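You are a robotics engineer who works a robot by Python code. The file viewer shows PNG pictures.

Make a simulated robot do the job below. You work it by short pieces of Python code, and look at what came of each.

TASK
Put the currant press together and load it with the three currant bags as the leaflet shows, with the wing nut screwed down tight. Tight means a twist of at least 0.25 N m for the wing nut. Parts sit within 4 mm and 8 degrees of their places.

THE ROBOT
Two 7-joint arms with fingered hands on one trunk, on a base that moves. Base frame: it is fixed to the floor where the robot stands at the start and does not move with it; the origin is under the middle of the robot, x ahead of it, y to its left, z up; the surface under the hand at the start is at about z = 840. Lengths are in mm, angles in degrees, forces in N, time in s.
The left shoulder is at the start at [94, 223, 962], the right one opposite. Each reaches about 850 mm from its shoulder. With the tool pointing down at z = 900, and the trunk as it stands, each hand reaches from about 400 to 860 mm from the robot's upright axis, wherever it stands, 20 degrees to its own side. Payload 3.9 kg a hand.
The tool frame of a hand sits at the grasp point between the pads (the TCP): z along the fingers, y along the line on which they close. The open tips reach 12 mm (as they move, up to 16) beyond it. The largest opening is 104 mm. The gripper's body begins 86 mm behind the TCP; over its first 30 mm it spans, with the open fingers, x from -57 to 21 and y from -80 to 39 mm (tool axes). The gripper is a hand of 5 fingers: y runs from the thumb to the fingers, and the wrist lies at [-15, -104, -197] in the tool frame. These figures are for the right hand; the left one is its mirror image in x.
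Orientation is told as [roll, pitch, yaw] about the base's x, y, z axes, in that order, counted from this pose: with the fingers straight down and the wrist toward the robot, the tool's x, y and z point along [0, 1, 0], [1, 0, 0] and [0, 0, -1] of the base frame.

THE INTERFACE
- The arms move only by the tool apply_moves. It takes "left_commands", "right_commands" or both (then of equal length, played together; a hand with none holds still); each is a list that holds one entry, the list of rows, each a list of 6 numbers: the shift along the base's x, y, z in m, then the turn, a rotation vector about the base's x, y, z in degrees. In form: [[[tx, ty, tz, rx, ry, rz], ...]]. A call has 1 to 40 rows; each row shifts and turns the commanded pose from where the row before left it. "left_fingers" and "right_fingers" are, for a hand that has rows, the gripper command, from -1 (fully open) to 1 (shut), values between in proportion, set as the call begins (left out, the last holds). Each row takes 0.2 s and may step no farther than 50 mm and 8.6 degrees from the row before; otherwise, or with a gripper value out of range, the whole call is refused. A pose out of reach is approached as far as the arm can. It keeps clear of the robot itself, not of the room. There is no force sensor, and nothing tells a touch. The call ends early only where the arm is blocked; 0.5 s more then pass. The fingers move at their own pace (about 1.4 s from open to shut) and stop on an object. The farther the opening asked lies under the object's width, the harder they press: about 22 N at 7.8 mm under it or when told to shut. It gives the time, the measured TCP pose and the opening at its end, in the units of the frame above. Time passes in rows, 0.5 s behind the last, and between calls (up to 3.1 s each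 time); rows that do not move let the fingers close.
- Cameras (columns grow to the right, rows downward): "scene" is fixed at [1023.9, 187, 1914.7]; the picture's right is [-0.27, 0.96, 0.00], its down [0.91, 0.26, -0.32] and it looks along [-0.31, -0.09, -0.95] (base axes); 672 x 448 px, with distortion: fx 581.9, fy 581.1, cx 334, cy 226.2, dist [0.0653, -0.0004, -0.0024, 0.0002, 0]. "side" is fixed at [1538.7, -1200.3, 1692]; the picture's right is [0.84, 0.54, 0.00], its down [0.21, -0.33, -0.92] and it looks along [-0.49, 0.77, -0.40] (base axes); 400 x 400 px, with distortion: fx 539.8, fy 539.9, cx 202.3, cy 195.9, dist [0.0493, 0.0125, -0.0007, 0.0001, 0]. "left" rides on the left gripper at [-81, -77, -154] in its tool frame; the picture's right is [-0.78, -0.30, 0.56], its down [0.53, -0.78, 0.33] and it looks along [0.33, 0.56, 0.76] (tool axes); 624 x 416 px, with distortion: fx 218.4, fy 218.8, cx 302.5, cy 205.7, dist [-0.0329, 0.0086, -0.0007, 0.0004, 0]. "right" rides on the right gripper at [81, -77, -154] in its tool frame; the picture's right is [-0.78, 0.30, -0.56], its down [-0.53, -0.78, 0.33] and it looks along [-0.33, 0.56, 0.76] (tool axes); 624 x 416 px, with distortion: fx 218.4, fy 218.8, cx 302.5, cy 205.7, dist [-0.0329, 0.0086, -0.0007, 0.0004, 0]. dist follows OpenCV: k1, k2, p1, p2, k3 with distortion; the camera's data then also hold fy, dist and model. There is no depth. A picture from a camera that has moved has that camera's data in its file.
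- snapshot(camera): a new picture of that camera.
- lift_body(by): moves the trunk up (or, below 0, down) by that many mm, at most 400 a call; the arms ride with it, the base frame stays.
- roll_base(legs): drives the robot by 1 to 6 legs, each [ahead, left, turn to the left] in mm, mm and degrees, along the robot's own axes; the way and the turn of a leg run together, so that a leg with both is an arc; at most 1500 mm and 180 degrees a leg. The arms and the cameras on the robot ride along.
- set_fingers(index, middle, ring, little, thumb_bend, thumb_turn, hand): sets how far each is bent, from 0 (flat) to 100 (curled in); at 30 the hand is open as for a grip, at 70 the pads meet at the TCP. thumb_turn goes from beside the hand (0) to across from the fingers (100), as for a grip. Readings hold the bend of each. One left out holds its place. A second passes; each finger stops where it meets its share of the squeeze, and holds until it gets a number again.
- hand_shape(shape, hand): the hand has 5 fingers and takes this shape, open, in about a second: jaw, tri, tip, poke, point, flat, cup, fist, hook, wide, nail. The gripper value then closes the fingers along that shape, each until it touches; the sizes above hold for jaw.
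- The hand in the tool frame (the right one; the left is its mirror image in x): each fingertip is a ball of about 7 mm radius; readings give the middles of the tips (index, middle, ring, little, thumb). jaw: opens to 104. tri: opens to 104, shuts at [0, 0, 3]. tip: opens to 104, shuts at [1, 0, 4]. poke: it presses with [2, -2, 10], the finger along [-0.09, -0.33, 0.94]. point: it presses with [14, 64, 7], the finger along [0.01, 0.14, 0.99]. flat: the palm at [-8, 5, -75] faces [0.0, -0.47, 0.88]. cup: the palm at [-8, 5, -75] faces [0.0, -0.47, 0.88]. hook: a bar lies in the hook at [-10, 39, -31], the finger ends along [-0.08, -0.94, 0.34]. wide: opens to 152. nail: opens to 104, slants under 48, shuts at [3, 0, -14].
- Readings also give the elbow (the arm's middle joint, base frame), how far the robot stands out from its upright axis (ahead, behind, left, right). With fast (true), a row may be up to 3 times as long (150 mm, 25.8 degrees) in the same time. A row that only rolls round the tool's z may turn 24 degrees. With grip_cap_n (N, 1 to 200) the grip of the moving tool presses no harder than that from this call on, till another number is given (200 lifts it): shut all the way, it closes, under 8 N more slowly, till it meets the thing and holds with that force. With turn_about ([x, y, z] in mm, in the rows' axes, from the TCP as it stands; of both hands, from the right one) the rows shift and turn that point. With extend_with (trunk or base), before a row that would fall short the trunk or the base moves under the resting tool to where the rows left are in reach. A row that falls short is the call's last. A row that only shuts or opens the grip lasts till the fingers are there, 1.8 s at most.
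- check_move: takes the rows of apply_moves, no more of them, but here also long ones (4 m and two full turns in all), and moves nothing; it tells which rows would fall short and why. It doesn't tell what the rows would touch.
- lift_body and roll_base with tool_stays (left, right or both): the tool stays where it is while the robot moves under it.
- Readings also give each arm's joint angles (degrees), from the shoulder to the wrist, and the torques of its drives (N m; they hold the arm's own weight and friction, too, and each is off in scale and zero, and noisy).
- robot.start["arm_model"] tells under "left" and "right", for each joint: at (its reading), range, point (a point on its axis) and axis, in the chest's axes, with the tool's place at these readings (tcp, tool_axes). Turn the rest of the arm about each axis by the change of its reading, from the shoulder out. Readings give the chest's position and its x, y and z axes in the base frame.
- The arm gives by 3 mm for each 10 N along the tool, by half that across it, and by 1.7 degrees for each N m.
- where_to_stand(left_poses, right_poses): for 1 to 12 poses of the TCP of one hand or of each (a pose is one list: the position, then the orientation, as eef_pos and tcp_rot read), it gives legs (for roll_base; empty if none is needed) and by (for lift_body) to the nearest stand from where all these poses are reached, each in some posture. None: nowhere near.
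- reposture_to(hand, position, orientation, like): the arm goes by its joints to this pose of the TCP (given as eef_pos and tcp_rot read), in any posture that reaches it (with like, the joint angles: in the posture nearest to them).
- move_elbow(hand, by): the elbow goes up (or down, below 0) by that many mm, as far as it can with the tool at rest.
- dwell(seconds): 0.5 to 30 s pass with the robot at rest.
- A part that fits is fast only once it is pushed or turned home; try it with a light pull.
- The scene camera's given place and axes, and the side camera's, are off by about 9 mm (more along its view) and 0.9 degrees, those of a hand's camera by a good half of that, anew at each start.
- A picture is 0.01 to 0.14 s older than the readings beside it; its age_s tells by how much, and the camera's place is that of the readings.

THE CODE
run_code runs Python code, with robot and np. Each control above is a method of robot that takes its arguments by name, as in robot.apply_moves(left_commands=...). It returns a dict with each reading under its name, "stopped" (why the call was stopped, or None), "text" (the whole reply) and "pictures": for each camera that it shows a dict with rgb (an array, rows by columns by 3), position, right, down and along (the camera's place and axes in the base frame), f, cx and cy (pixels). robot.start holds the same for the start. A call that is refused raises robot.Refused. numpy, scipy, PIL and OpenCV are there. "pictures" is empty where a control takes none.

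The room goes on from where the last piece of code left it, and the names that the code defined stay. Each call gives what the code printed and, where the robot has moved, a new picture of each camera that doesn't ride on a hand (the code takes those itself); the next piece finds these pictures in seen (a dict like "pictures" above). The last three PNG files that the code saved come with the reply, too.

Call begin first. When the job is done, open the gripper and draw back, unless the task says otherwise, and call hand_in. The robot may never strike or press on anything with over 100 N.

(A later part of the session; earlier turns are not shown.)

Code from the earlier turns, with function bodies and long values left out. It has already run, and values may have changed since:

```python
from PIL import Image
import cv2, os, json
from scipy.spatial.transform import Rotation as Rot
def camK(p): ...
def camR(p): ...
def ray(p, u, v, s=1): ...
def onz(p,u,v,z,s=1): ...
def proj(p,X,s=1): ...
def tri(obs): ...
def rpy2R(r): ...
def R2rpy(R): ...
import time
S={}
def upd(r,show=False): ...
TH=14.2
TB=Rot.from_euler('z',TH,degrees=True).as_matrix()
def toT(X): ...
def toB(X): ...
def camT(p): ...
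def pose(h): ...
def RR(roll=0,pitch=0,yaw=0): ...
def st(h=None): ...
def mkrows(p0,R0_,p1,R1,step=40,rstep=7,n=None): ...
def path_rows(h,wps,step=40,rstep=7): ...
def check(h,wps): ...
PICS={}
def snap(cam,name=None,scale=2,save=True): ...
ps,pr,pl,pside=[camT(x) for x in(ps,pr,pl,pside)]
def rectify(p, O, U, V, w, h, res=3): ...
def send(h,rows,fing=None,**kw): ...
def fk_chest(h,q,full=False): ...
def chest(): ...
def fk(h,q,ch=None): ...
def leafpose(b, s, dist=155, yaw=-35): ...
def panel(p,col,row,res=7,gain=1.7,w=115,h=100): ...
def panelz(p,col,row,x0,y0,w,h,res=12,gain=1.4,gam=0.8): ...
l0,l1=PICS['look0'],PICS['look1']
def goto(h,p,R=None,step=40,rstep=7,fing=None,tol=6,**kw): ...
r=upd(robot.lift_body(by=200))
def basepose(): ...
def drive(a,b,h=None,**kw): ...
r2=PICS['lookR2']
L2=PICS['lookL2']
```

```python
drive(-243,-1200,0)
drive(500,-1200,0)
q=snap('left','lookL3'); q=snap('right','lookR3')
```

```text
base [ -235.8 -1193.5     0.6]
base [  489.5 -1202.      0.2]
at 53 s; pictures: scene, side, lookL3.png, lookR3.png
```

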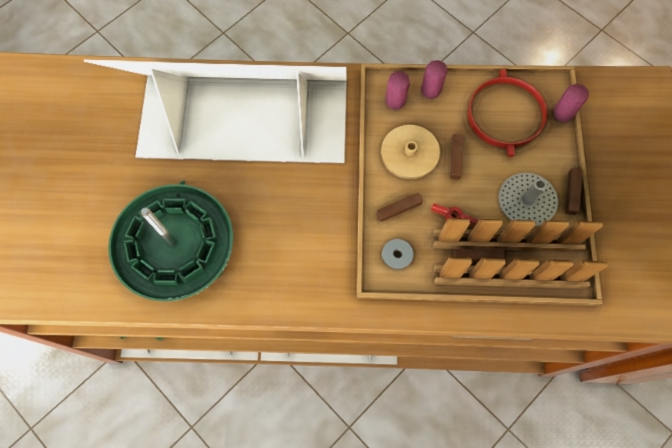

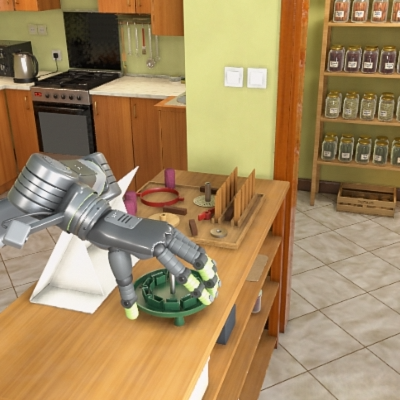

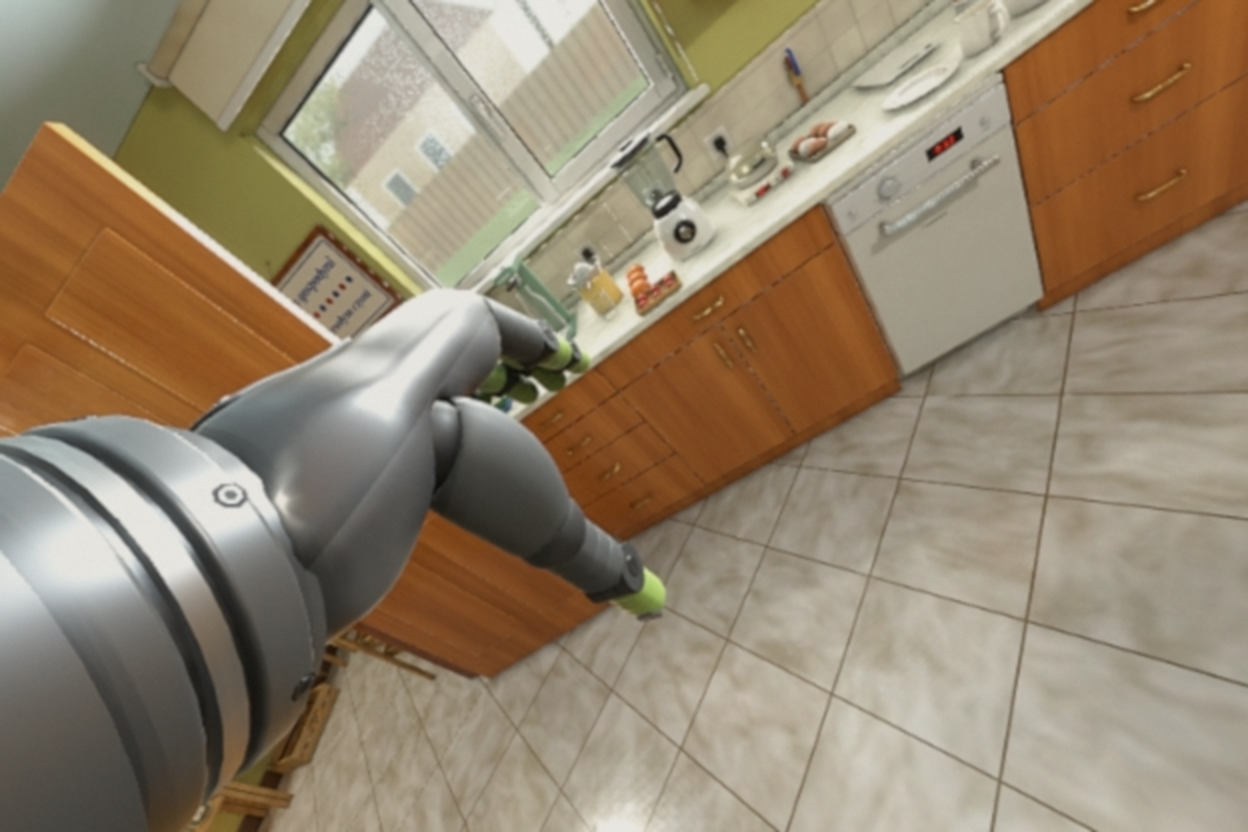

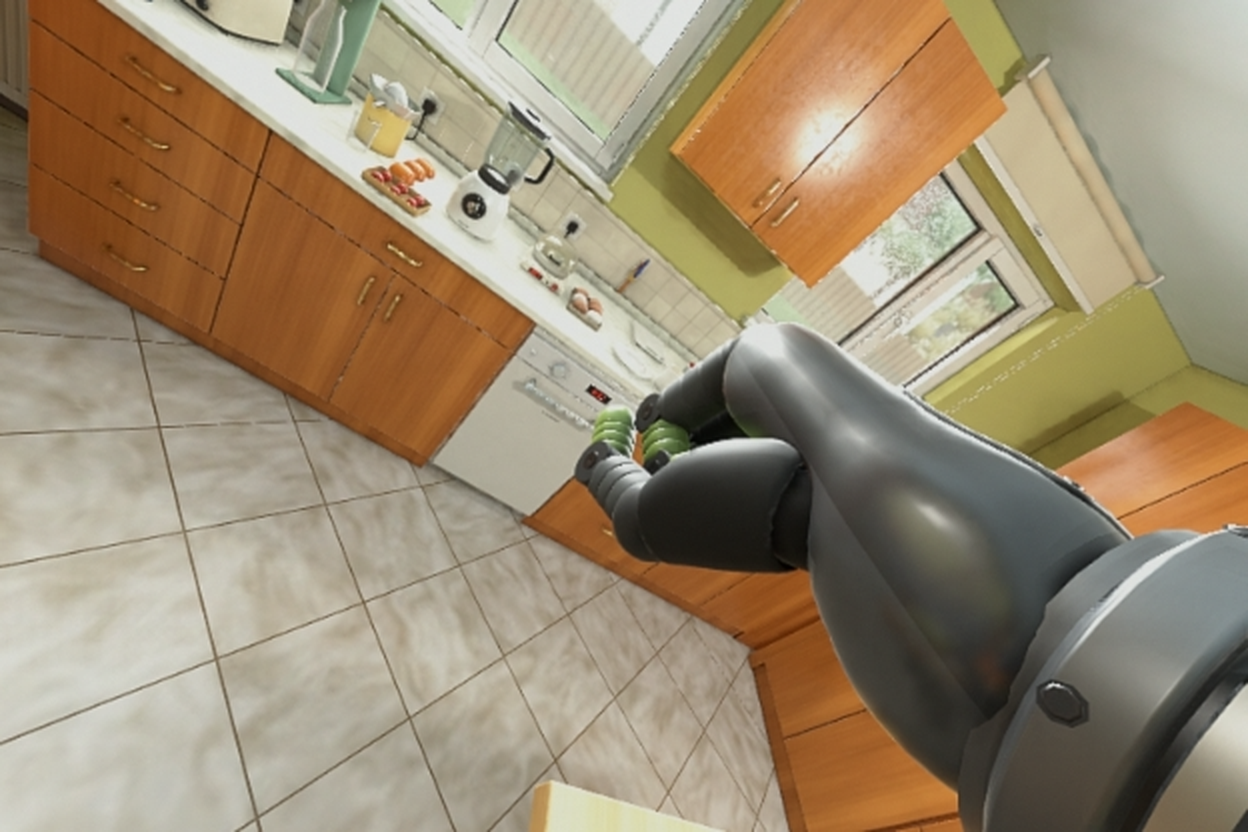

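```python
drive(1320,-1200,0)
upd(robot.roll_base(legs=[[0,0,90]])); print(basepose())
q=snap('left','lookL4',save=False); q=snap('right','lookR4')
upd(robot.roll_base(legs=[[0,0,90]])); print(basepose())
drive(1300,-800,180)
q=snap('left','lookL5'); st()
```

```text
base [ 1348.  -1210.4    -1.3]
[ 1347.8 -1211.6    88.8]
[ 1346.9 -1212.7  -178.7]
base [1301.8 -799.9 -180.5]
left posT [  828.5 -1002.2  1282.5] rotT [  0.1 -24.4 180. ] open 103.6 q [108.2, 56.6, -73.8, 124.3, 59.0, -86.0, 65.6] elbT [ 1102.4 -1285.9  1312.9]
right posT [ 825.5 -601.3 1282.8] rotT [  0.1 -25.4 180. ] open 0.0 q [105.7, 54.9, -71.6, 124.0, -122.9, 86.5, -114.5] elbT [1095.8 -317.9 1308.6]
baseT [1301.8 -799.9] -180.5 trunk [-360.0, 31.0] t 69.9
at 70 s; pictures: scene, side, lookR4.png, lookL5.png
```

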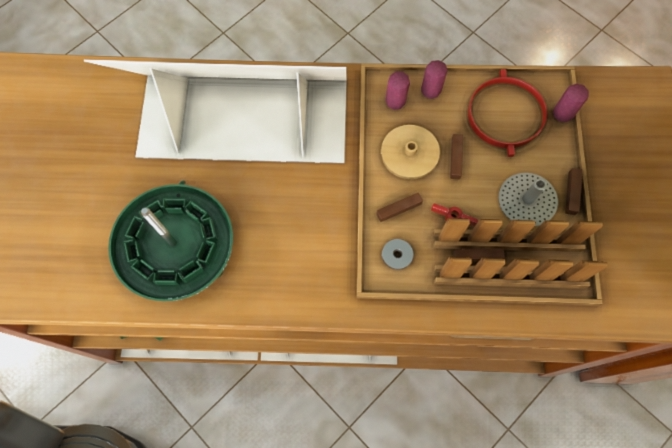

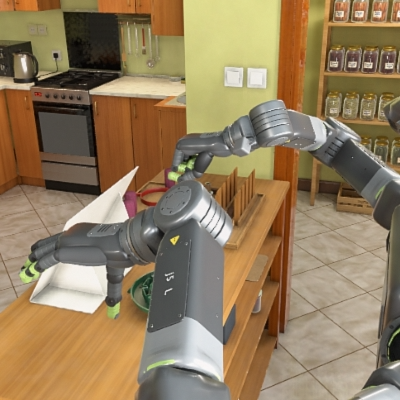

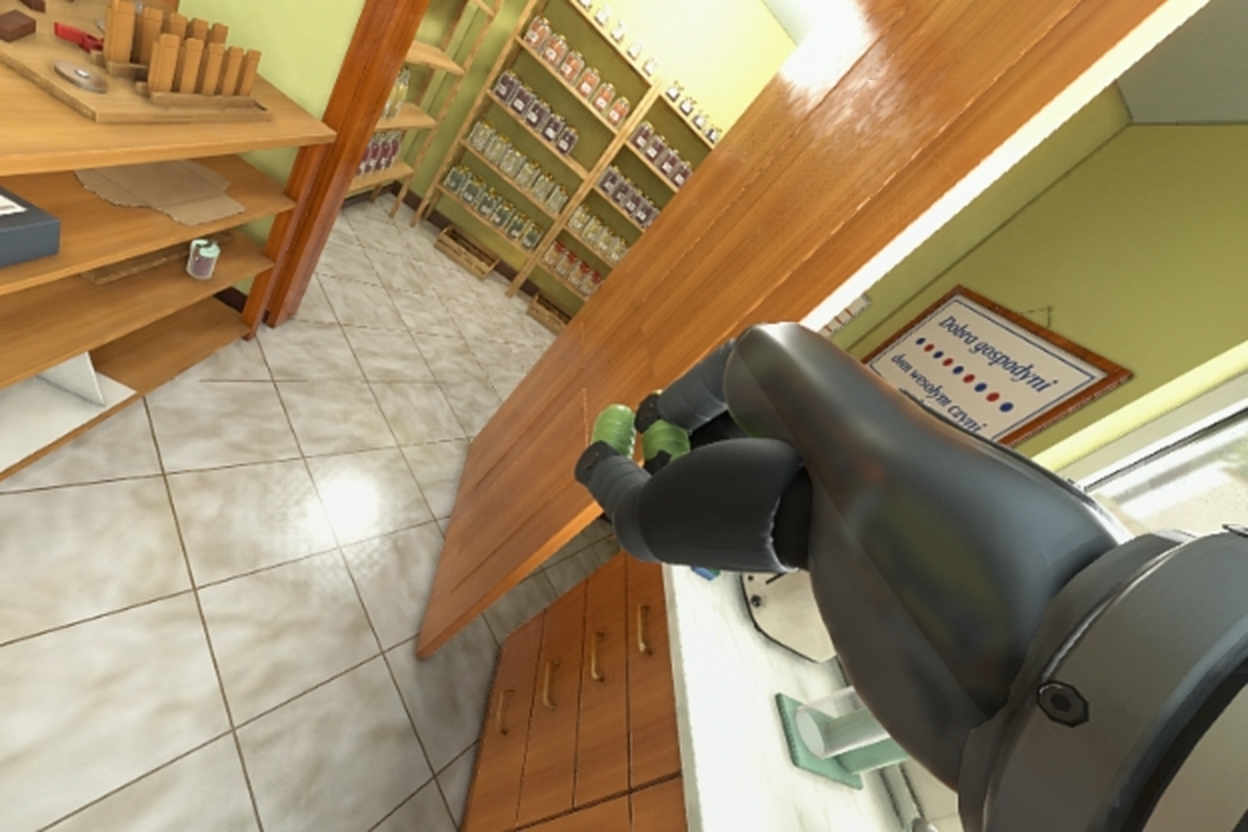

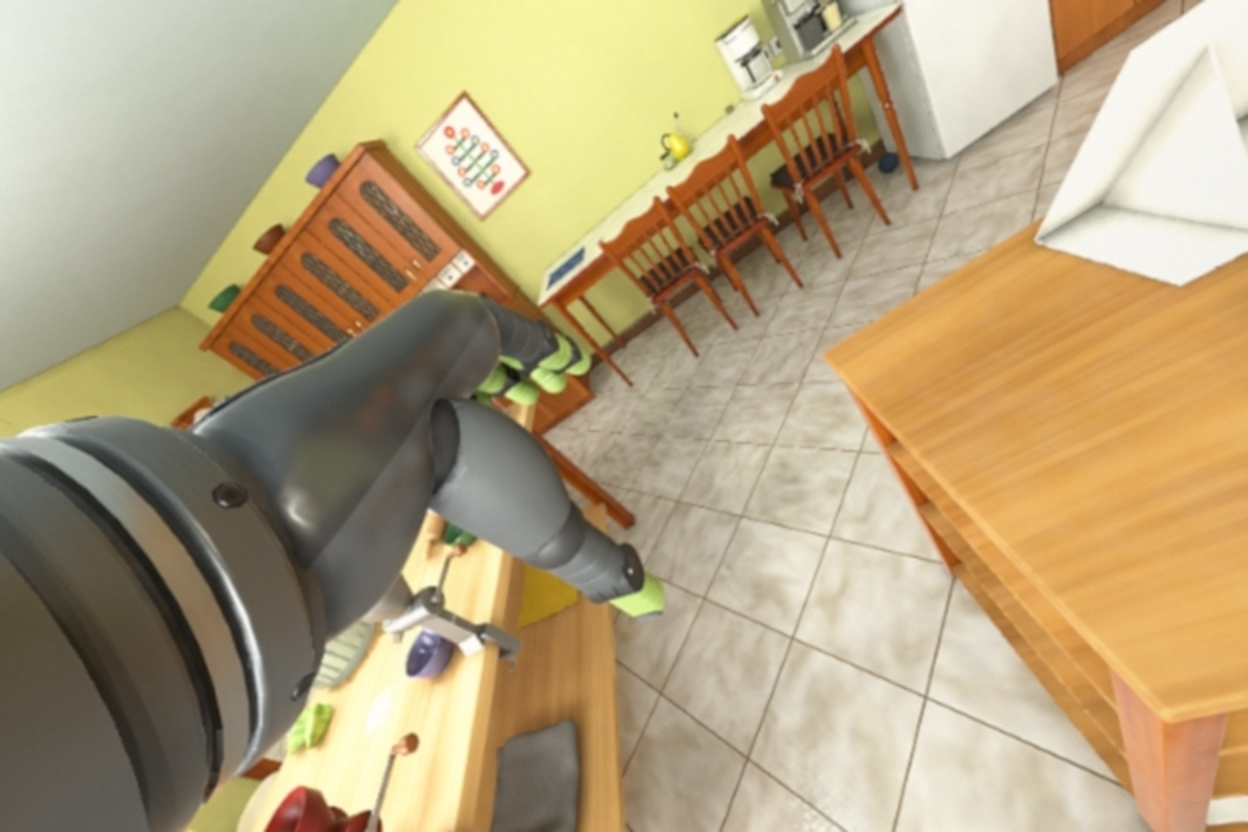

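```python
TB_old=TB.copy()
TH=194.2; TB=Rot.from_euler('z',TH,degrees=True).as_matrix(); OFF=np.array([1300.,0,0])
def toV(X): return np.array(X,float)@TB
def toP(X): return np.array(X,float)@TB+OFF
def toB(X): return np.array(X,float)@TB.T      # vectors
def PtoB(X): return (np.array(X,float)-OFF)@TB.T
del toT
def conv_old(p):
    q=dict(p); q['position']=toP(p['position']@TB_old.T)
    for k in('right','down','along'): q[k]=toV(p[k]@TB_old.T)
    if 'tcp' in p: q['tcp']=(toP(p['tcp'][0]@TB_old.T),TB.T@TB_old@p['tcp'][1])
    return q
for k in list(PICS): PICS[k]=conv_old(PICS[k])
ps,pr,pl,pside=[conv_old(x) for x in(ps,pr,pl,pside)]
def camT(p):
    q=dict(p); q['position']=toP(p['position'])
    for k in('right','down','along'): q[k]=toV(p[k])
    return q
def pose(h): return toP(S[h+'_eef_pos']), TB.T@rpy2R(S[h+'_tcp_rot'])
def chest(): return toP(S['chest position']), TB.T@np.array(S['chest axes']).T
def basepose():
    b=S['robot x, y, heading']; p=toP([b[0],b[1],0]); return np.array([p[0],p[1],(b[2]-TH+180)%360-180])
def st(h=None):
    for hh in ([h] if h else ['left','right']):
        p,R=pose(hh)
        print(hh,'pos',p,'rot',R2rpy(R),'open',S[hh+'_opening'],'q',S[hh+'_joint angles'],'elb',toP(S[hh+'_elbow']))
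    print('base',basepose(),'trunk',S['trunk travel left (down, up)'],'t',S['clock'])
pr['hand']='right'; pr['tcp']=(toP(robot.start['right_eef_pos']),TB.T@rpy2R(robot.start['right_tcp_rot']))
pl['hand']='left'; pl['tcp']=(toP(robot.start['left_eef_pos']),TB.T@rpy2R(robot.start['left_tcp_rot']))
PICS['pr']=pr; PICS['pl']=pl
r4=PICS['lookR4']
print('door',onz(r4,422,660,0,2),onz(r4,470,447,0,2),'post',onz(r4,272,326,0,2),onz(r4,295,318,0,2),'table corner',onz(r4,337,133,840,2))
drive(40,330,0); st()
q=snap('left','L6');q=snap('right','R6')
```

```text
door [-573.2  252.3    0. ] [-454.5 -656.9    0. ] post [ 455.4 -689.7    0. ] [ 433.3 -804.5    0. ] table corner [ 446.9 -606.3  840. ]
base [ 47.3 329.2   0.6]
left pos [ 512.   538.1 1283. ] rot [  0.1 -24.5   0.9] open 103.6 q [108.2, 56.6, -73.8, 124.3, 59.0, -85.9, 65.6] elb [ 237.1  814.9 1313.2]
right pos [ 521.4  135.8 1282.2] rot [  0.  -25.3   0.9] open 0.0 q [105.7, 54.9, -71.6, 123.9, -122.9, 86.5, -114.5] elb [ 254.9 -146.4 1304.7]
base [ 47.3 329.2   0.6] trunk [-360.0, 31.0] t 73.5
at 74 s; pictures: scene, side, L6.png, R6.png
```

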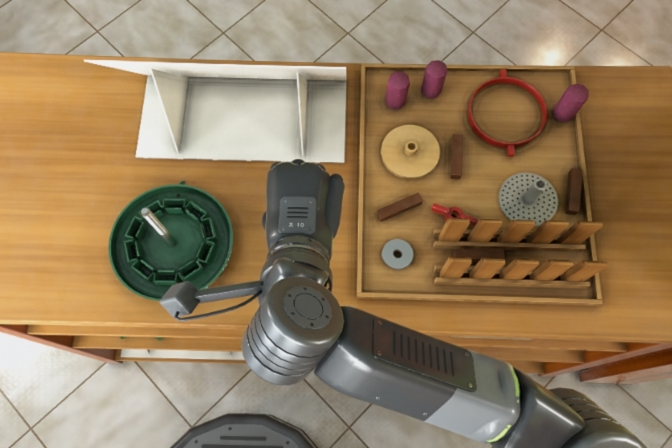

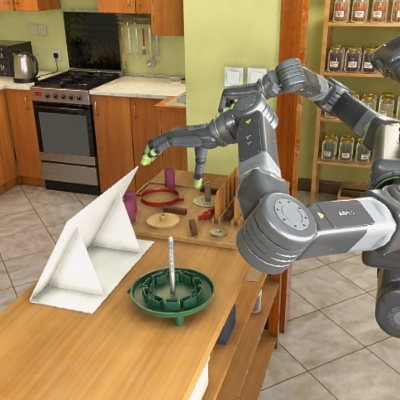

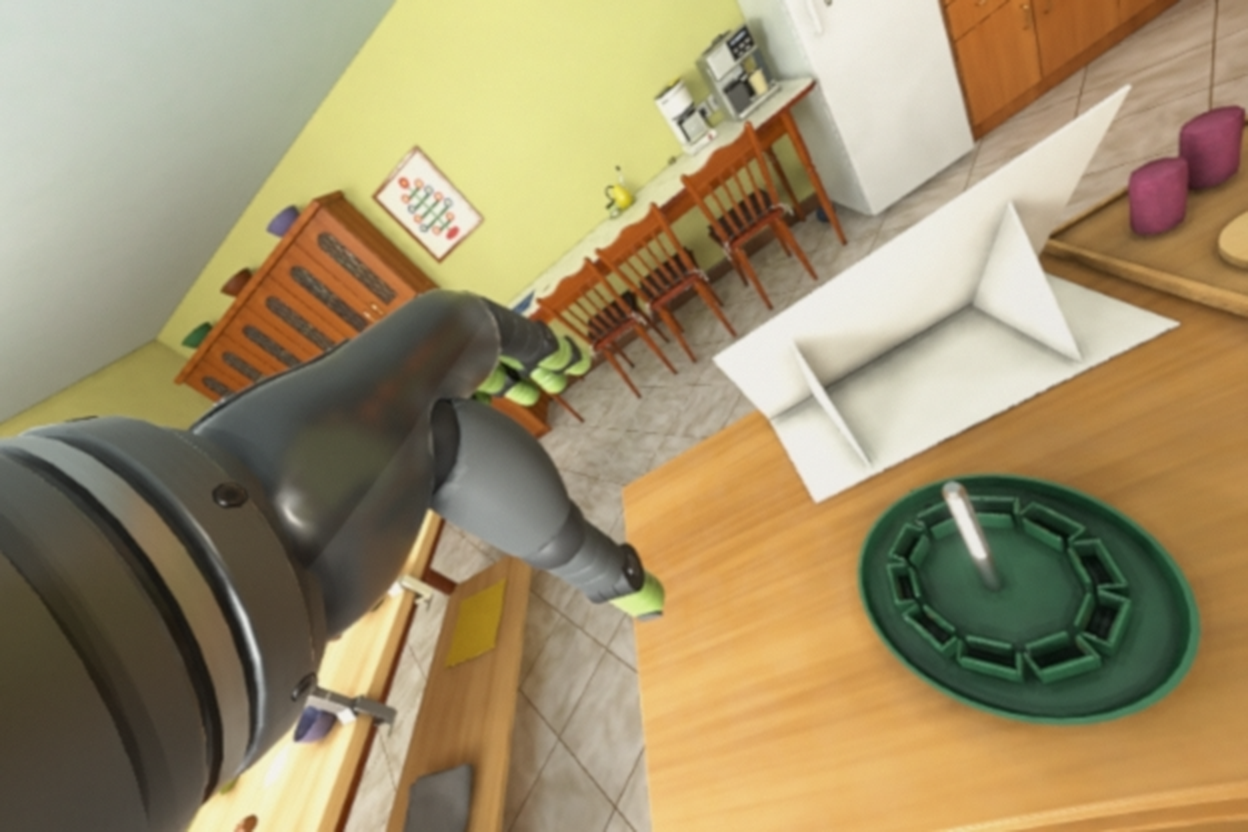

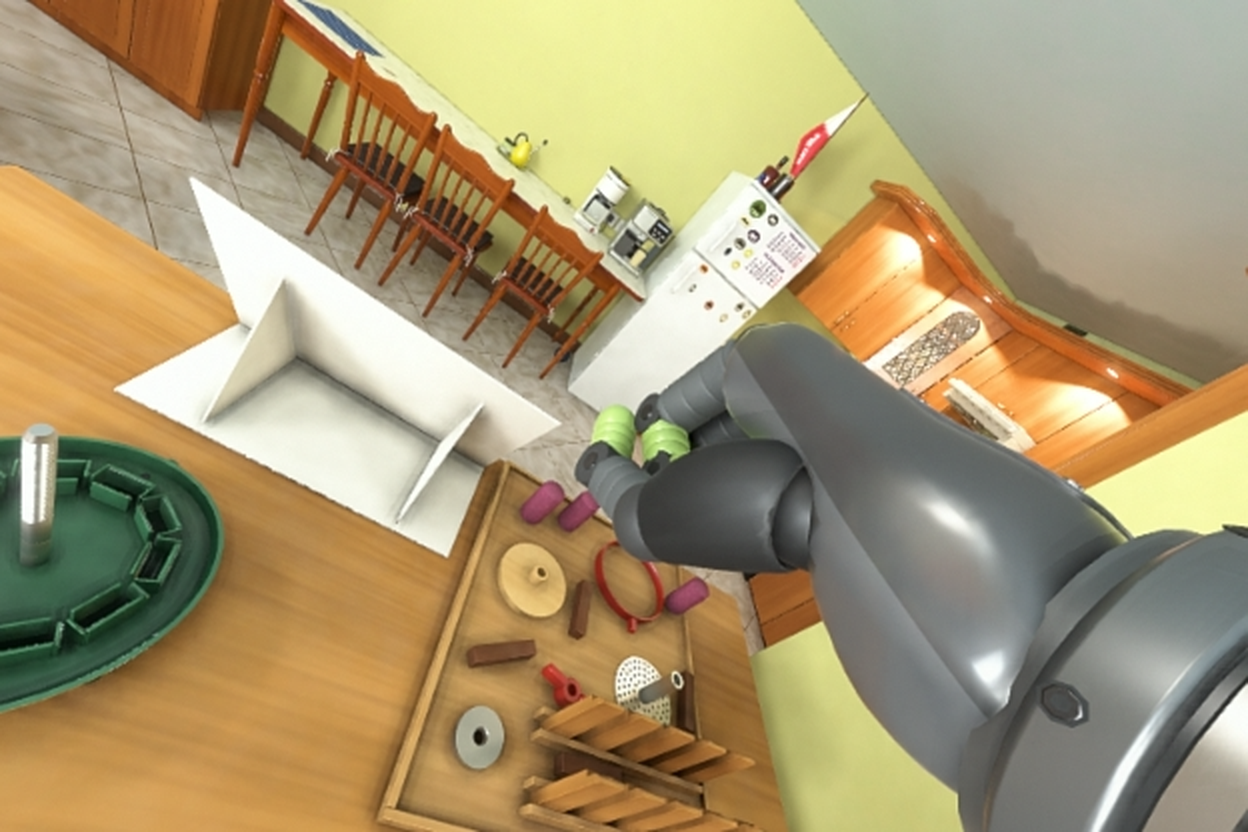

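```python
sc=camT(dict(seen['scene'],dist=ps['dist'],fy=581.1))
for z in(150,300): print('base front',onz(sc,245,415,z))
goto('left',[420,700,1250],RR(0,-10,10))
CAL={'right':[],'left':[]}
posesR=[([540,230,1130],(0,0,0)),([500,120,1100],(0,10,-25)),([560,280,1130],(15,0,30)),([600,330,1150],(0,0,65)),([560,240,1120],(-20,-10,50)),([480,230,1080],(-15,-15,10)),([520,330,1150],(20,15,-10)),([520,30,1120],(0,0,0)),([540,-60,1130],(10,5,35))]
for i,(P_,r_) in enumerate(posesR):
    goto('right',P_,RR(*r_)); upd(robot.dwell(seconds=0.5))
    CAL['right'].append(snap('right','cr%d'%i,save=False)); 
st()
def sheet(ps_,name,cols=3):
    ims=[p['rgb'] for p in ps_]
    while len(ims)%cols: ims.append(np.zeros_like(ims[0]))
    Image.fromarray(np.vstack([np.hstack(ims[i:i+cols]) for i in range(0,len(ims),cols)])).save(name)
sheet(CAL['right'],'sheet.png')
```

```text
base front [280.7 325.6 150. ]
base front [279.1 303.9 300. ]
SHORT right err [-17.5 -23.1  -8.3] 16.4 q [88.3, 27.3, -70.6, 82.6, -92.0, 69.6, -172.9]
SHORT right err [-9.4 36.3 -2. ] 15.2 q [79.6, 69.6, -61.5, 96.2, -90.5, 75.0, -172.3]
left pos [ 418.8  697.5 1250.4] rot [  0.2 -10.1  10. ] open 103.6 q [106.9, 83.4, -67.4, 126.2, 78.0, -90.8, 48.8] elb [ 102.4  876.1 1269.9]
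right pos [ 530.7  -23.7 1127.7] rot [ 5.4  3.6 20.2] open 0.0 q [79.6, 69.6, -61.5, 96.2, -90.6, 75.0, -172.2] elb [ 190.5 -193.1 1234.8]
base [ 47.4 329.1   0.6] trunk [-360.0, 31.0] t 96.4
at 96 s; pictures: scene, side, sheet.png
```

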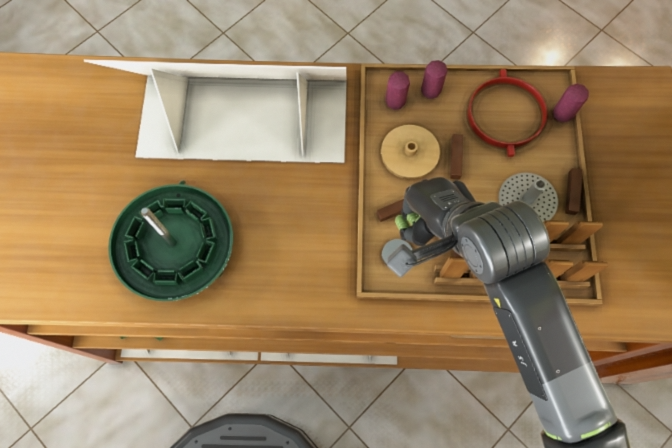

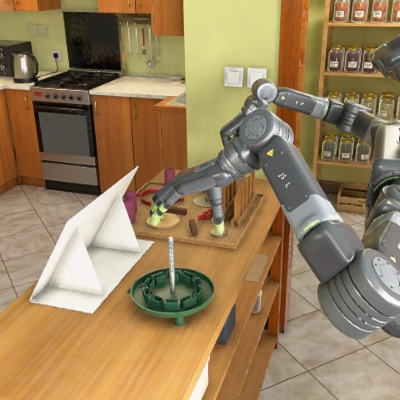

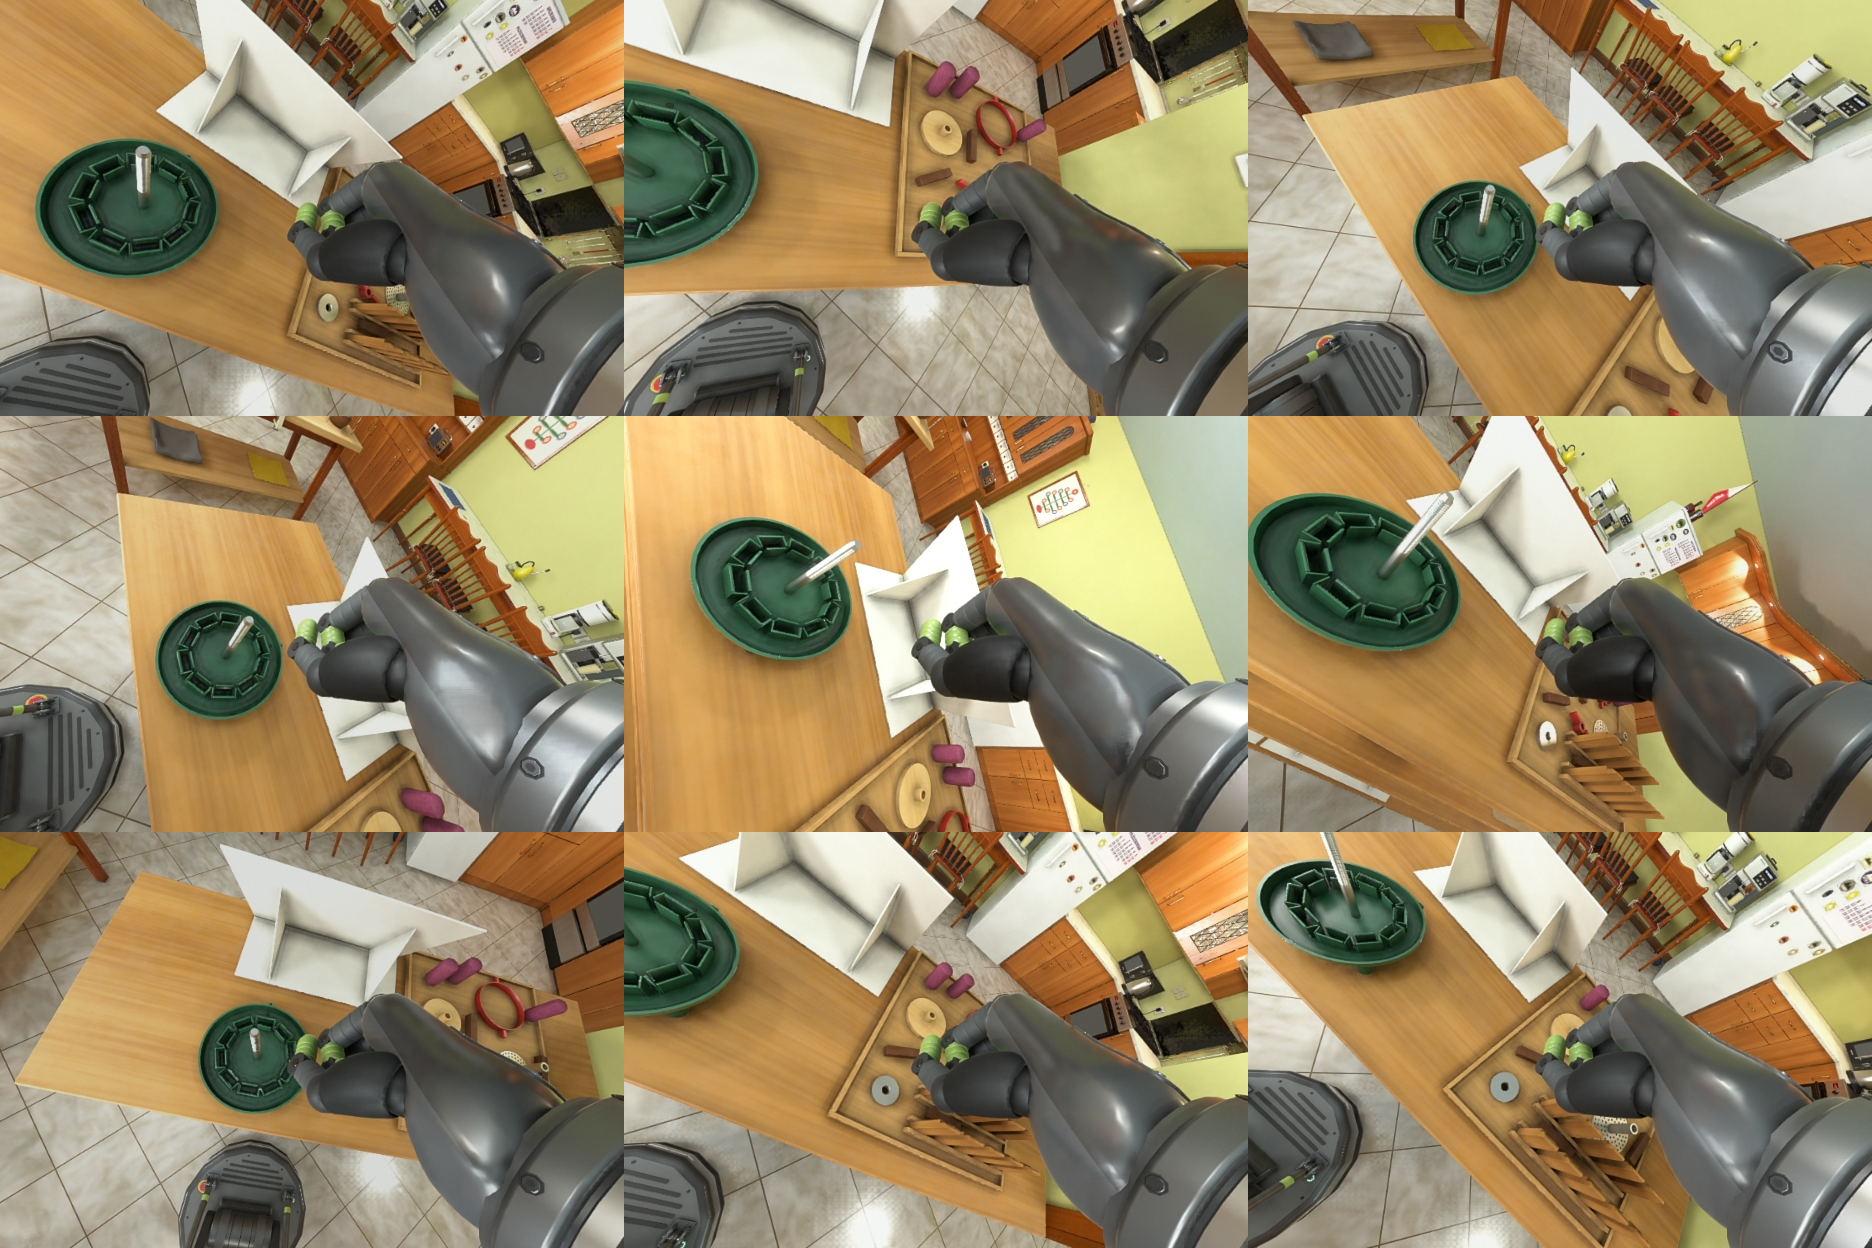

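```python
goto('right',[470,60,1280],RR(0,-10,0)); st('right')
def repost(h,P_,R_,like):
    rot=R2rpy(TB@R_)
    r=upd(robot.reposture_to(hand=h,position=[float(x) for x in PtoB(P_)],orientation=[float(x) for x in rot],like=[float(x) for x in like])); st(h); return r
q=np.array(S['right_joint angles']); like=q.copy(); like[4]+=180; like[5]*=-1; like[6]+=180
repost('right',[470,60,1280],RR(0,-10,0),like)
upd(robot.hand_shape(shape='fist',hand='left'))
posesL=[([540,540,1130],(0,0,0)),([500,620,1100],(0,10,25)),([560,490,1130],(-15,0,-30)),([590,440,1150],(0,0,-65)),([560,530,1120],(20,-10,-50)),([480,540,1080],(15,-15,-10)),([520,440,1150],(-20,15,10)),([600,560,1080],(0,0,-20))]
for i,(P_,r_) in enumerate(posesL):
    goto('left',P_,RR(*r_)); upd(robot.dwell(seconds=0.5))
    CAL['left'].append(snap('left','cl%d'%i,save=False)); 
st()
sheet(CAL['left'],'sheet.png')
```

```text
right pos [ 468.2   60.8 1280.1] rot [ -0.1 -10.2   0. ] open 0.0 q [99.2, 63.3, -56.2, 120.4, -105.0, 97.4, -128.4] elb [ 217.4 -178.1 1283.6]
base [ 47.4 329.1   0.6] trunk [-360.0, 31.0] t 98.1
right pos [ 471.5   59.7 1281.2] rot [  0.2 -10.2  -0.1] open 0.0 q [99.3, 62.6, -55.1, 119.4, 75.2, -98.2, 50.9] elb [ 223.6 -173.8 1280.3]
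base [ 47.4 329.1   0.6] trunk [-360.0, 31.0] t 103.5
left pos [ 599.8  558.9 1080.2] rot [ -0.2  -0.1 -19.9] open 96.0 q [76.7, 49.1, -64.8, 94.6, 68.4, -70.7, 22.6] elb [ 270.6  787.8 1200.6]
right pos [ 472.3   60.3 1281. ] rot [ 0.  -9.9  0.1] open 0.0 q [98.0, 62.4, -54.0, 119.6, 74.8, -98.6, 50.8] elb [ 223.3 -176.7 1279. ]
base [ 47.4 329.1   0.6] trunk [-360.0, 31.0] t 124.2
at 124 s; pictures: scene, side, sheet.png
```

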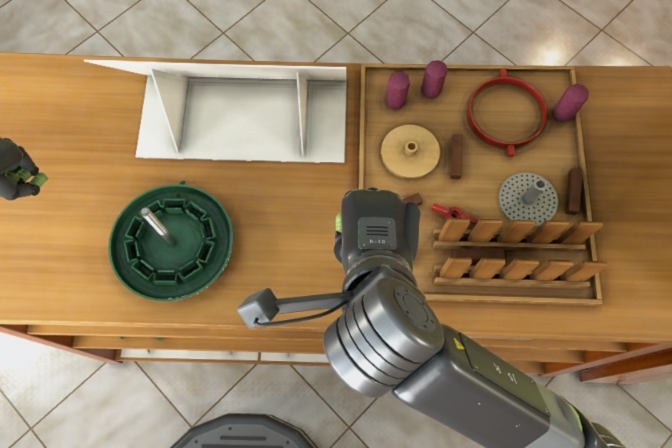

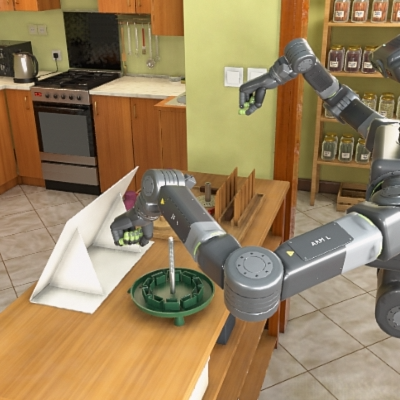

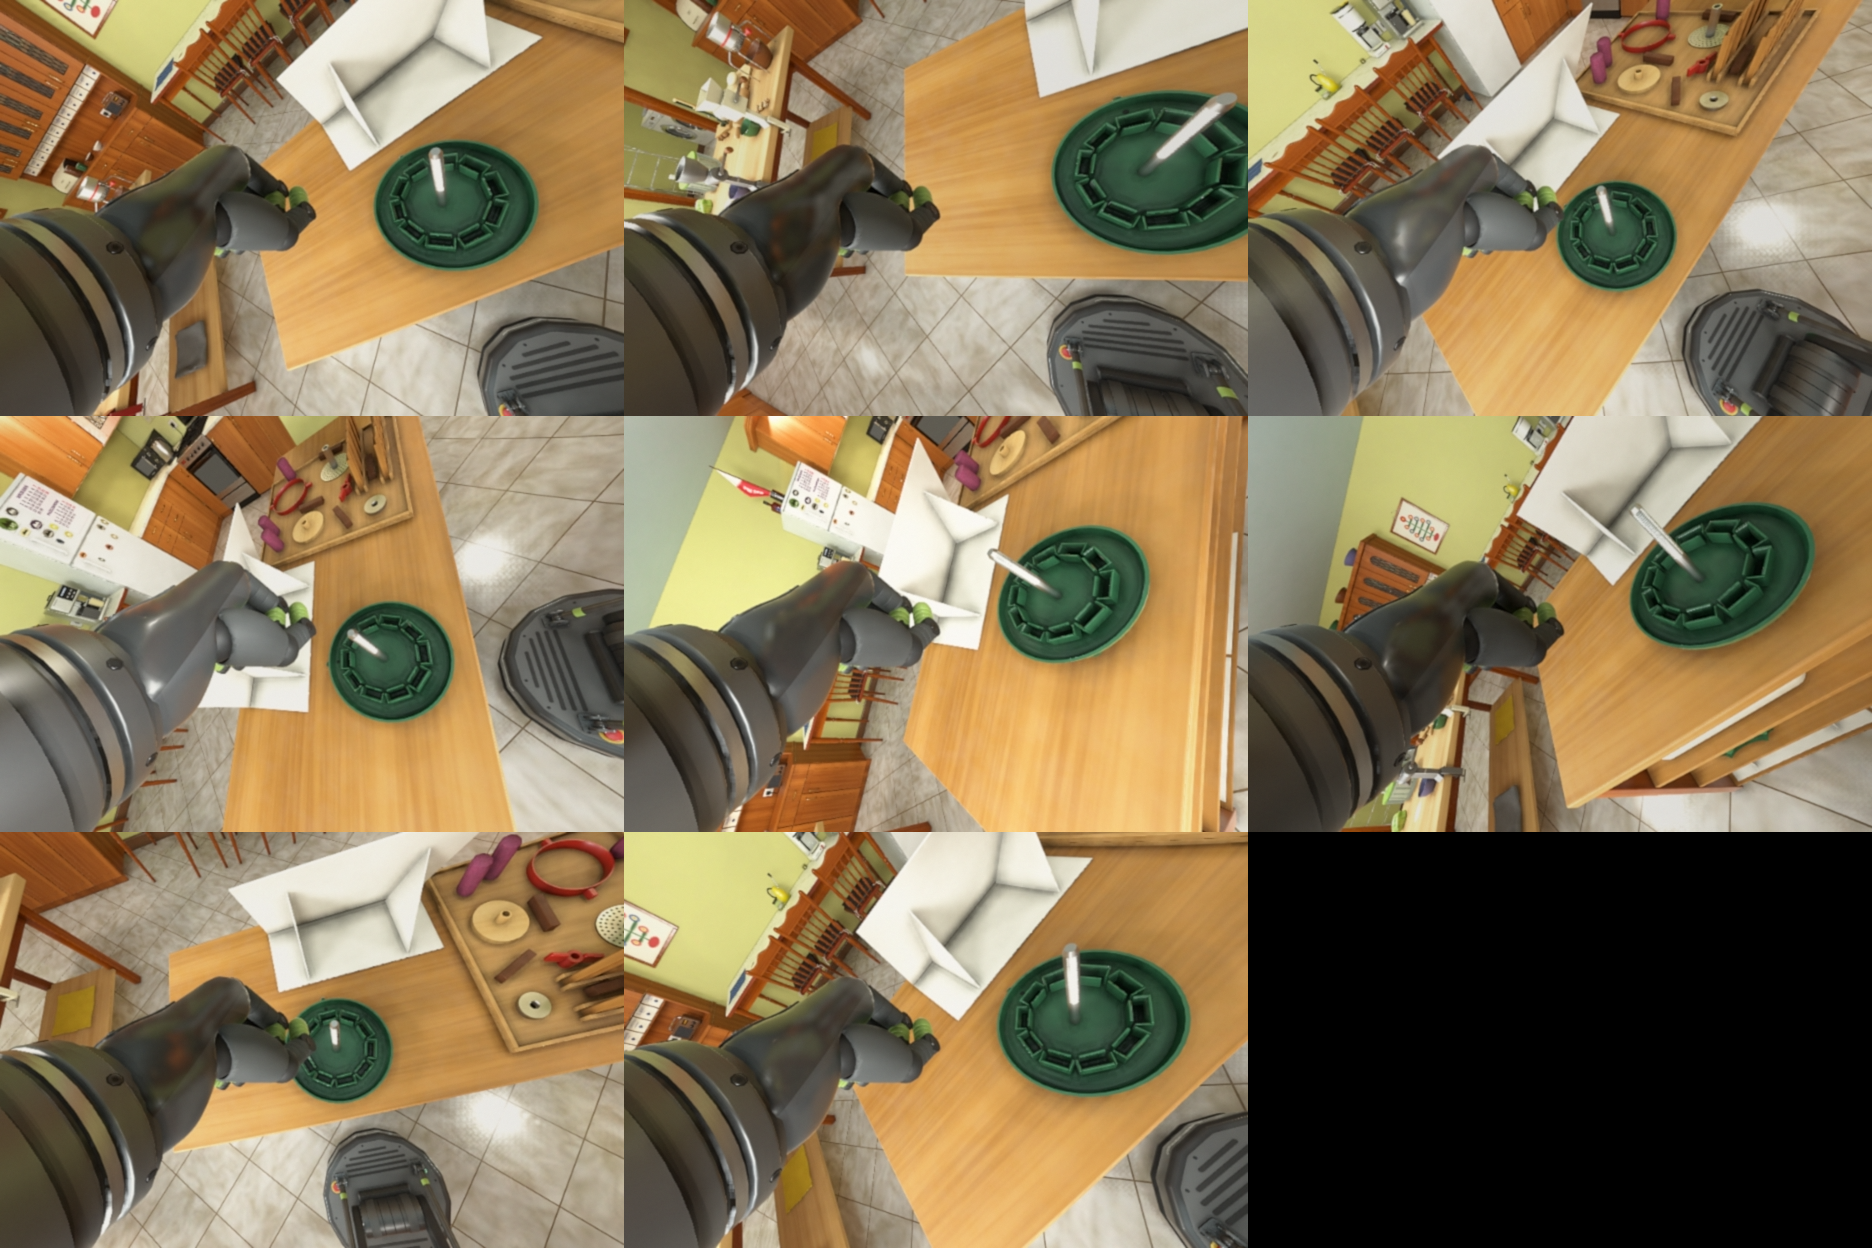

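```python
from scipy.optimize import least_squares
import itertools
sift=cv2.SIFT_create(nfeatures=4000,contrastThreshold=0.015)
def handmask(h,shape=(416,624)):
    m=np.ones(shape,np.uint8)*255
    if h=='right': poly=np.array([[280,190],[370,150],[420,160],[624,250],[624,416],[470,416],[395,295],[265,345],[262,300]])
    else: poly=np.array([[335,170],[230,135],[190,150],[0,200],[0,416],[110,416],[215,280],[340,320]])
    cv2.fillPoly(m,[poly],0); return m
def feats(p):
    if 'kp' in p: return
    g=cv2.cvtColor(p['rgb'],cv2.COLOR_RGB2GRAY); g=cv2.resize(g,None,fx=2,fy=2,interpolation=cv2.INTER_CUBIC)
    m=cv2.resize(handmask(p['hand']),None,fx=2,fy=2) if 'hand' in p else None
    kp,de=sift.detectAndCompute(g,m)
    uv=(np.array([k.pt for k in kp])+0.5-0.25)/2-0.5
    p['kp']=uv; p['de']=np.sqrt(de/np.maximum(de.sum(1,keepdims=True),1e-6)).astype(np.float32)
    x=cv2.undistortPoints(uv.reshape(-1,1,2),camK(p),np.array(p['dist'],float)).reshape(-1,2)
    d=np.c_[x,np.ones(len(x))]; p['dc']=d/np.linalg.norm(d,axis=1,keepdims=True)
def match(p,q,tol=0.025,ratio=0.8):
    feats(p);feats(q)
    d1=p['dc']@camR(p); d2=q['dc']@camR(q); t=q['position']-p['position']; t=t/np.linalg.norm(t)
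    n1=np.cross(t,d1); n1/=np.linalg.norm(n1,axis=1,keepdims=True)
    E=np.abs(n1@d2.T)
    ok=(E<tol)&((d2@t)[None,:]<(d1@t)[:,None]+0.02)
    D=np.sqrt(np.maximum(2-2*p['de']@q['de'].T,0)); Dm=np.where(ok,D,9)
    j=Dm.argmin(1); b=Dm[np.arange(len(j)),j]; s=np.partition(D,1,axis=1)
    sec=np.where(s[:,0]>=b-1e-6,s[:,1],s[:,0])
    good=(b<0.45)&(b<ratio*sec)&(Dm.argmin(0)[j]==np.arange(len(j)))
    return np.c_[np.where(good)[0],j[good]]
views=CAL['right']+CAL['left']+[PICS['L6'],PICS['R6']]
M={}
t0=time.time()
for i,j in itertools.combinations(range(len(views)),2):
    m=match(views[i],views[j])
    if len(m)>=8: M[(i,j)]=m
print(len(M),sum(len(m) for m in M.values()),time.time()-t0)
def tracks_from(M,nv):
    par={}
    def f(a):
        while par.setdefault(a,a)!=a: par[a]=par[par[a]]; a=par[a]
        return a
    for (i,j),m in M.items():
        for a,b in m: par[f((i,a))]=f((j,b))
    T={}
    for a in list(par): T.setdefault(f(a),[]).append(a)
    return [t for t in T.values() if len(set(v for v,_ in t))==len(t) and len(t)>=3]
TR=tracks_from(M,len(views)); print(len(TR),np.mean([len(t) for t in TR]))
def setup(views,TR):
    vi=np.array([v for t in TR for v,_ in t]); ti=np.array([k for k,t in enumerate(TR) for _ in t]); dc=np.array([views[v]['dc'][a] for t in TR for v,a in t])
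    return vi,ti,dc
def resid(Rs,Ps,vi,ti,dc,nT,w=None):
    d=np.einsum('nij,nj->ni',Rs[vi],dc); o=Ps[vi]
    Mm=np.eye(3)-d[:,:,None]*d[:,None,:]
    ww=np.ones(len(vi)) if w is None else w
    for it in range(2):
        A=np.zeros((nT,3,3)); b=np.zeros((nT,3)); np.add.at(A,ti,Mm*ww[:,None,None]); np.add.at(b,ti,np.einsum('nij,nj->ni',Mm,o)*ww[:,None])
        X=np.linalg.solve(A+1e-12*np.eye(3),b[...,None])[...,0]
        v=X[ti]-o; r=np.linalg.norm(v,axis=1); ww=(1 if w is None else w)*(500/r)**2
    return np.cross(v/r[:,None],d)*218,X,(v*d).sum(1)
vi,ti,dc=setup(views,TR)
Rn=np.array([camR(p).T for p in views]); Pn=np.array([p['position'] for p in views]); hi=np.array([0 if p['hand']=='right' else 1 for p in views])
def cams(x,per=False):
    he=x[:12].reshape(2,6); Rh=Rot.from_rotvec(np.radians(he[:,3:])).as_matrix()
    Rs=Rn@Rh[hi]; Ps=Pn+np.einsum('nij,nj->ni',Rn,he[hi,:3])
    if per:
        e=x[12:].reshape(-1,6); Rs=Rot.from_rotvec(np.radians(e[:,3:])).as_matrix()@Rs; Ps=Ps+e[:,:3]
    return Rs,Ps
x=np.zeros(12)
for thr in(5,2,1.2):
    r,X,dep=resid(*cams(x),vi,ti,dc,len(TR)); e=np.linalg.norm(r,axis=1)
    bad=np.zeros(len(TR),bool); np.logical_or.at(bad,ti,(e>thr)|(dep<100))
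    TG=[t for t,b in zip(TR,bad) if not b]; v2,t2,d2=setup(views,TG)
    sol=least_squares(lambda x:resid(*cams(x),v2,t2,d2,len(TG))[0].ravel(),x,loss='soft_l1',f_scale=0.4); x=sol.x
    print(len(TG),np.round(x,2).tolist(),np.sqrt(np.mean(sol.fun**2)*3))
r,X,dep=resid(*cams(x),v2,t2,d2,len(TG)); print('near obs',(dep<700).sum(),len(dep))
```

```text
164 11511 62.45532989501953
1660 3.886746987951807
1396 [-1.61, 0.76, 5.98, 0.11, -0.15, -0.21, 1.62, 10.28, -6.8, -0.69, 0.37, -0.24] 0.8764272831291633
1311 [-1.62, 0.62, 5.98, 0.1, -0.14, -0.2, 1.67, 11.32, -6.98, -0.67, 0.38, -0.23] 0.541565925653571
1187 [-1.49, 0.58, 5.98, 0.1, -0.15, -0.2, 1.64, 11.42, -7.09, -0.67, 0.39, -0.23] 0.4500121730322265
near obs 544 4495
at 124 s; pictures: none, as the robot has not moved
```

```python
nv=len(views)
def fun(x):
    r=resid(*cams(x,True),v2,t2,d2,len(TG))[0].ravel()/0.25
    r=np.sign(r)*np.sqrt(2*(np.sqrt(1+r*r)-1))
    e=x[12:].reshape(-1,6)
    return np.r_[r,(e[:,:3]/0.5).ravel(),(e[:,3:]/0.1).ravel()]
sol=least_squares(fun,np.r_[x,np.zeros(6*nv)],max_nfev=15); xx=sol.x
print(np.round(xx[:12],2).tolist()); print(np.round(xx[12:].reshape(-1,6).std(0),2).tolist())
C=np.linalg.inv(sol.jac.T@sol.jac); print(np.round(np.sqrt(np.diag(C))[:12],2).tolist())
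r,X,dep=resid(*cams(xx,True),v2,t2,d2,len(TG)); print(np.sqrt(np.mean(r**2)*3))
HE={'right':xx[:6].copy(),'left':xx[6:12].copy()}
def corr(p,e=None):
    q=dict(p); 
    if 'nom' not in q: q['nom']=(camR(p).T.copy(),p['position'].copy())
    Rn_,Pn_=q['nom']; he=HE[p.get('hand',p.get('cam'))]
    R_=Rn_@Rot.from_rotvec(np.radians(he[3:])).as_matrix(); P_=Pn_+Rn_@he[:3]
    if e is not None: R_=Rot.from_rotvec(np.radians(e[3:])).as_matrix()@R_; P_=P_+e[:3]
    q['position']=P_; q['right'],q['down'],q['along']=R_.T
    return q
VC=[corr(p,e) for p,e in zip(views,xx[12:].reshape(-1,6))]
near=X[(X[:,2]>820)&(X[:,2]<870)&(X[:,0]>400)&(X[:,0]<1000)]
print(len(near),np.sort(np.round(near[:,2],1)).tolist())
def top(p,x0,x1,y0,y1,z,res=3):  # view from above: up = +x, left = +y
    return rectify(p,[x1,y1,z],[0,-1,0],[-1,0,0],y1-y0,x1-x0,res)
ims=[top(VC[i],450,710,255,515,885,2.4) for i in(0,2,3,9,12,16)]
Image.fromarray(np.clip(np.vstack([np.hstack(ims[:3]),np.hstack(ims[3:])])*1.6,0,255).astype(np.uint8)).save('top.png')
```

```text
[-1.99, 0.59, 6.17, 0.22, -0.14, -0.22, 2.24, 11.28, -6.78, -0.64, 0.33, -0.26]
[0.54, 0.37, 0.36, 0.07, 0.07, 0.05]
[0.4, 0.35, 0.47, 0.06, 0.05, 0.06, 0.41, 0.34, 0.49, 0.06, 0.05, 0.06]
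0.4023503630042274
85 [824.6, 829.5, 831.4, 832.5, 832.7, 833.6, 837.5, 837.6, 837.9, 838.7, 839.2, 840.1, 840.8, 842.1, 842.5, 842.7, 842.9, 843.0, 843.0, 843.4, 843.6, 843.7, 844.2, 844.2, 844.3, 844.7, 844.9, 845.2, 845.2, 845.2, 845.5, 845.7, 845.7, 845.8, 846.0, 846.1, 846.3, 846.5, 846.6, 847.0, 848.0, 848.5, 848.5, 851.0, 851.6, 852.1, 852.3, 852.3, 852.4, 852.6, 853.2, 853.2, 853.2, 853.8, 853.9, 854.2, 854.4, 854.4, 855.1, 855.7, 855.7, 855.7, 857.1, 857.1, 857.9, 857.9, 858.3, 858.4, 858.8, 858.9, 859.4, 860.0, 860.4, 861.0, 861.9, 861.9, 862.3, 863.7, 863.9, 864.6, 865.1, 866.1, 866.6, 866.7, 868.5]
at 124 s; pictures: top.png
```

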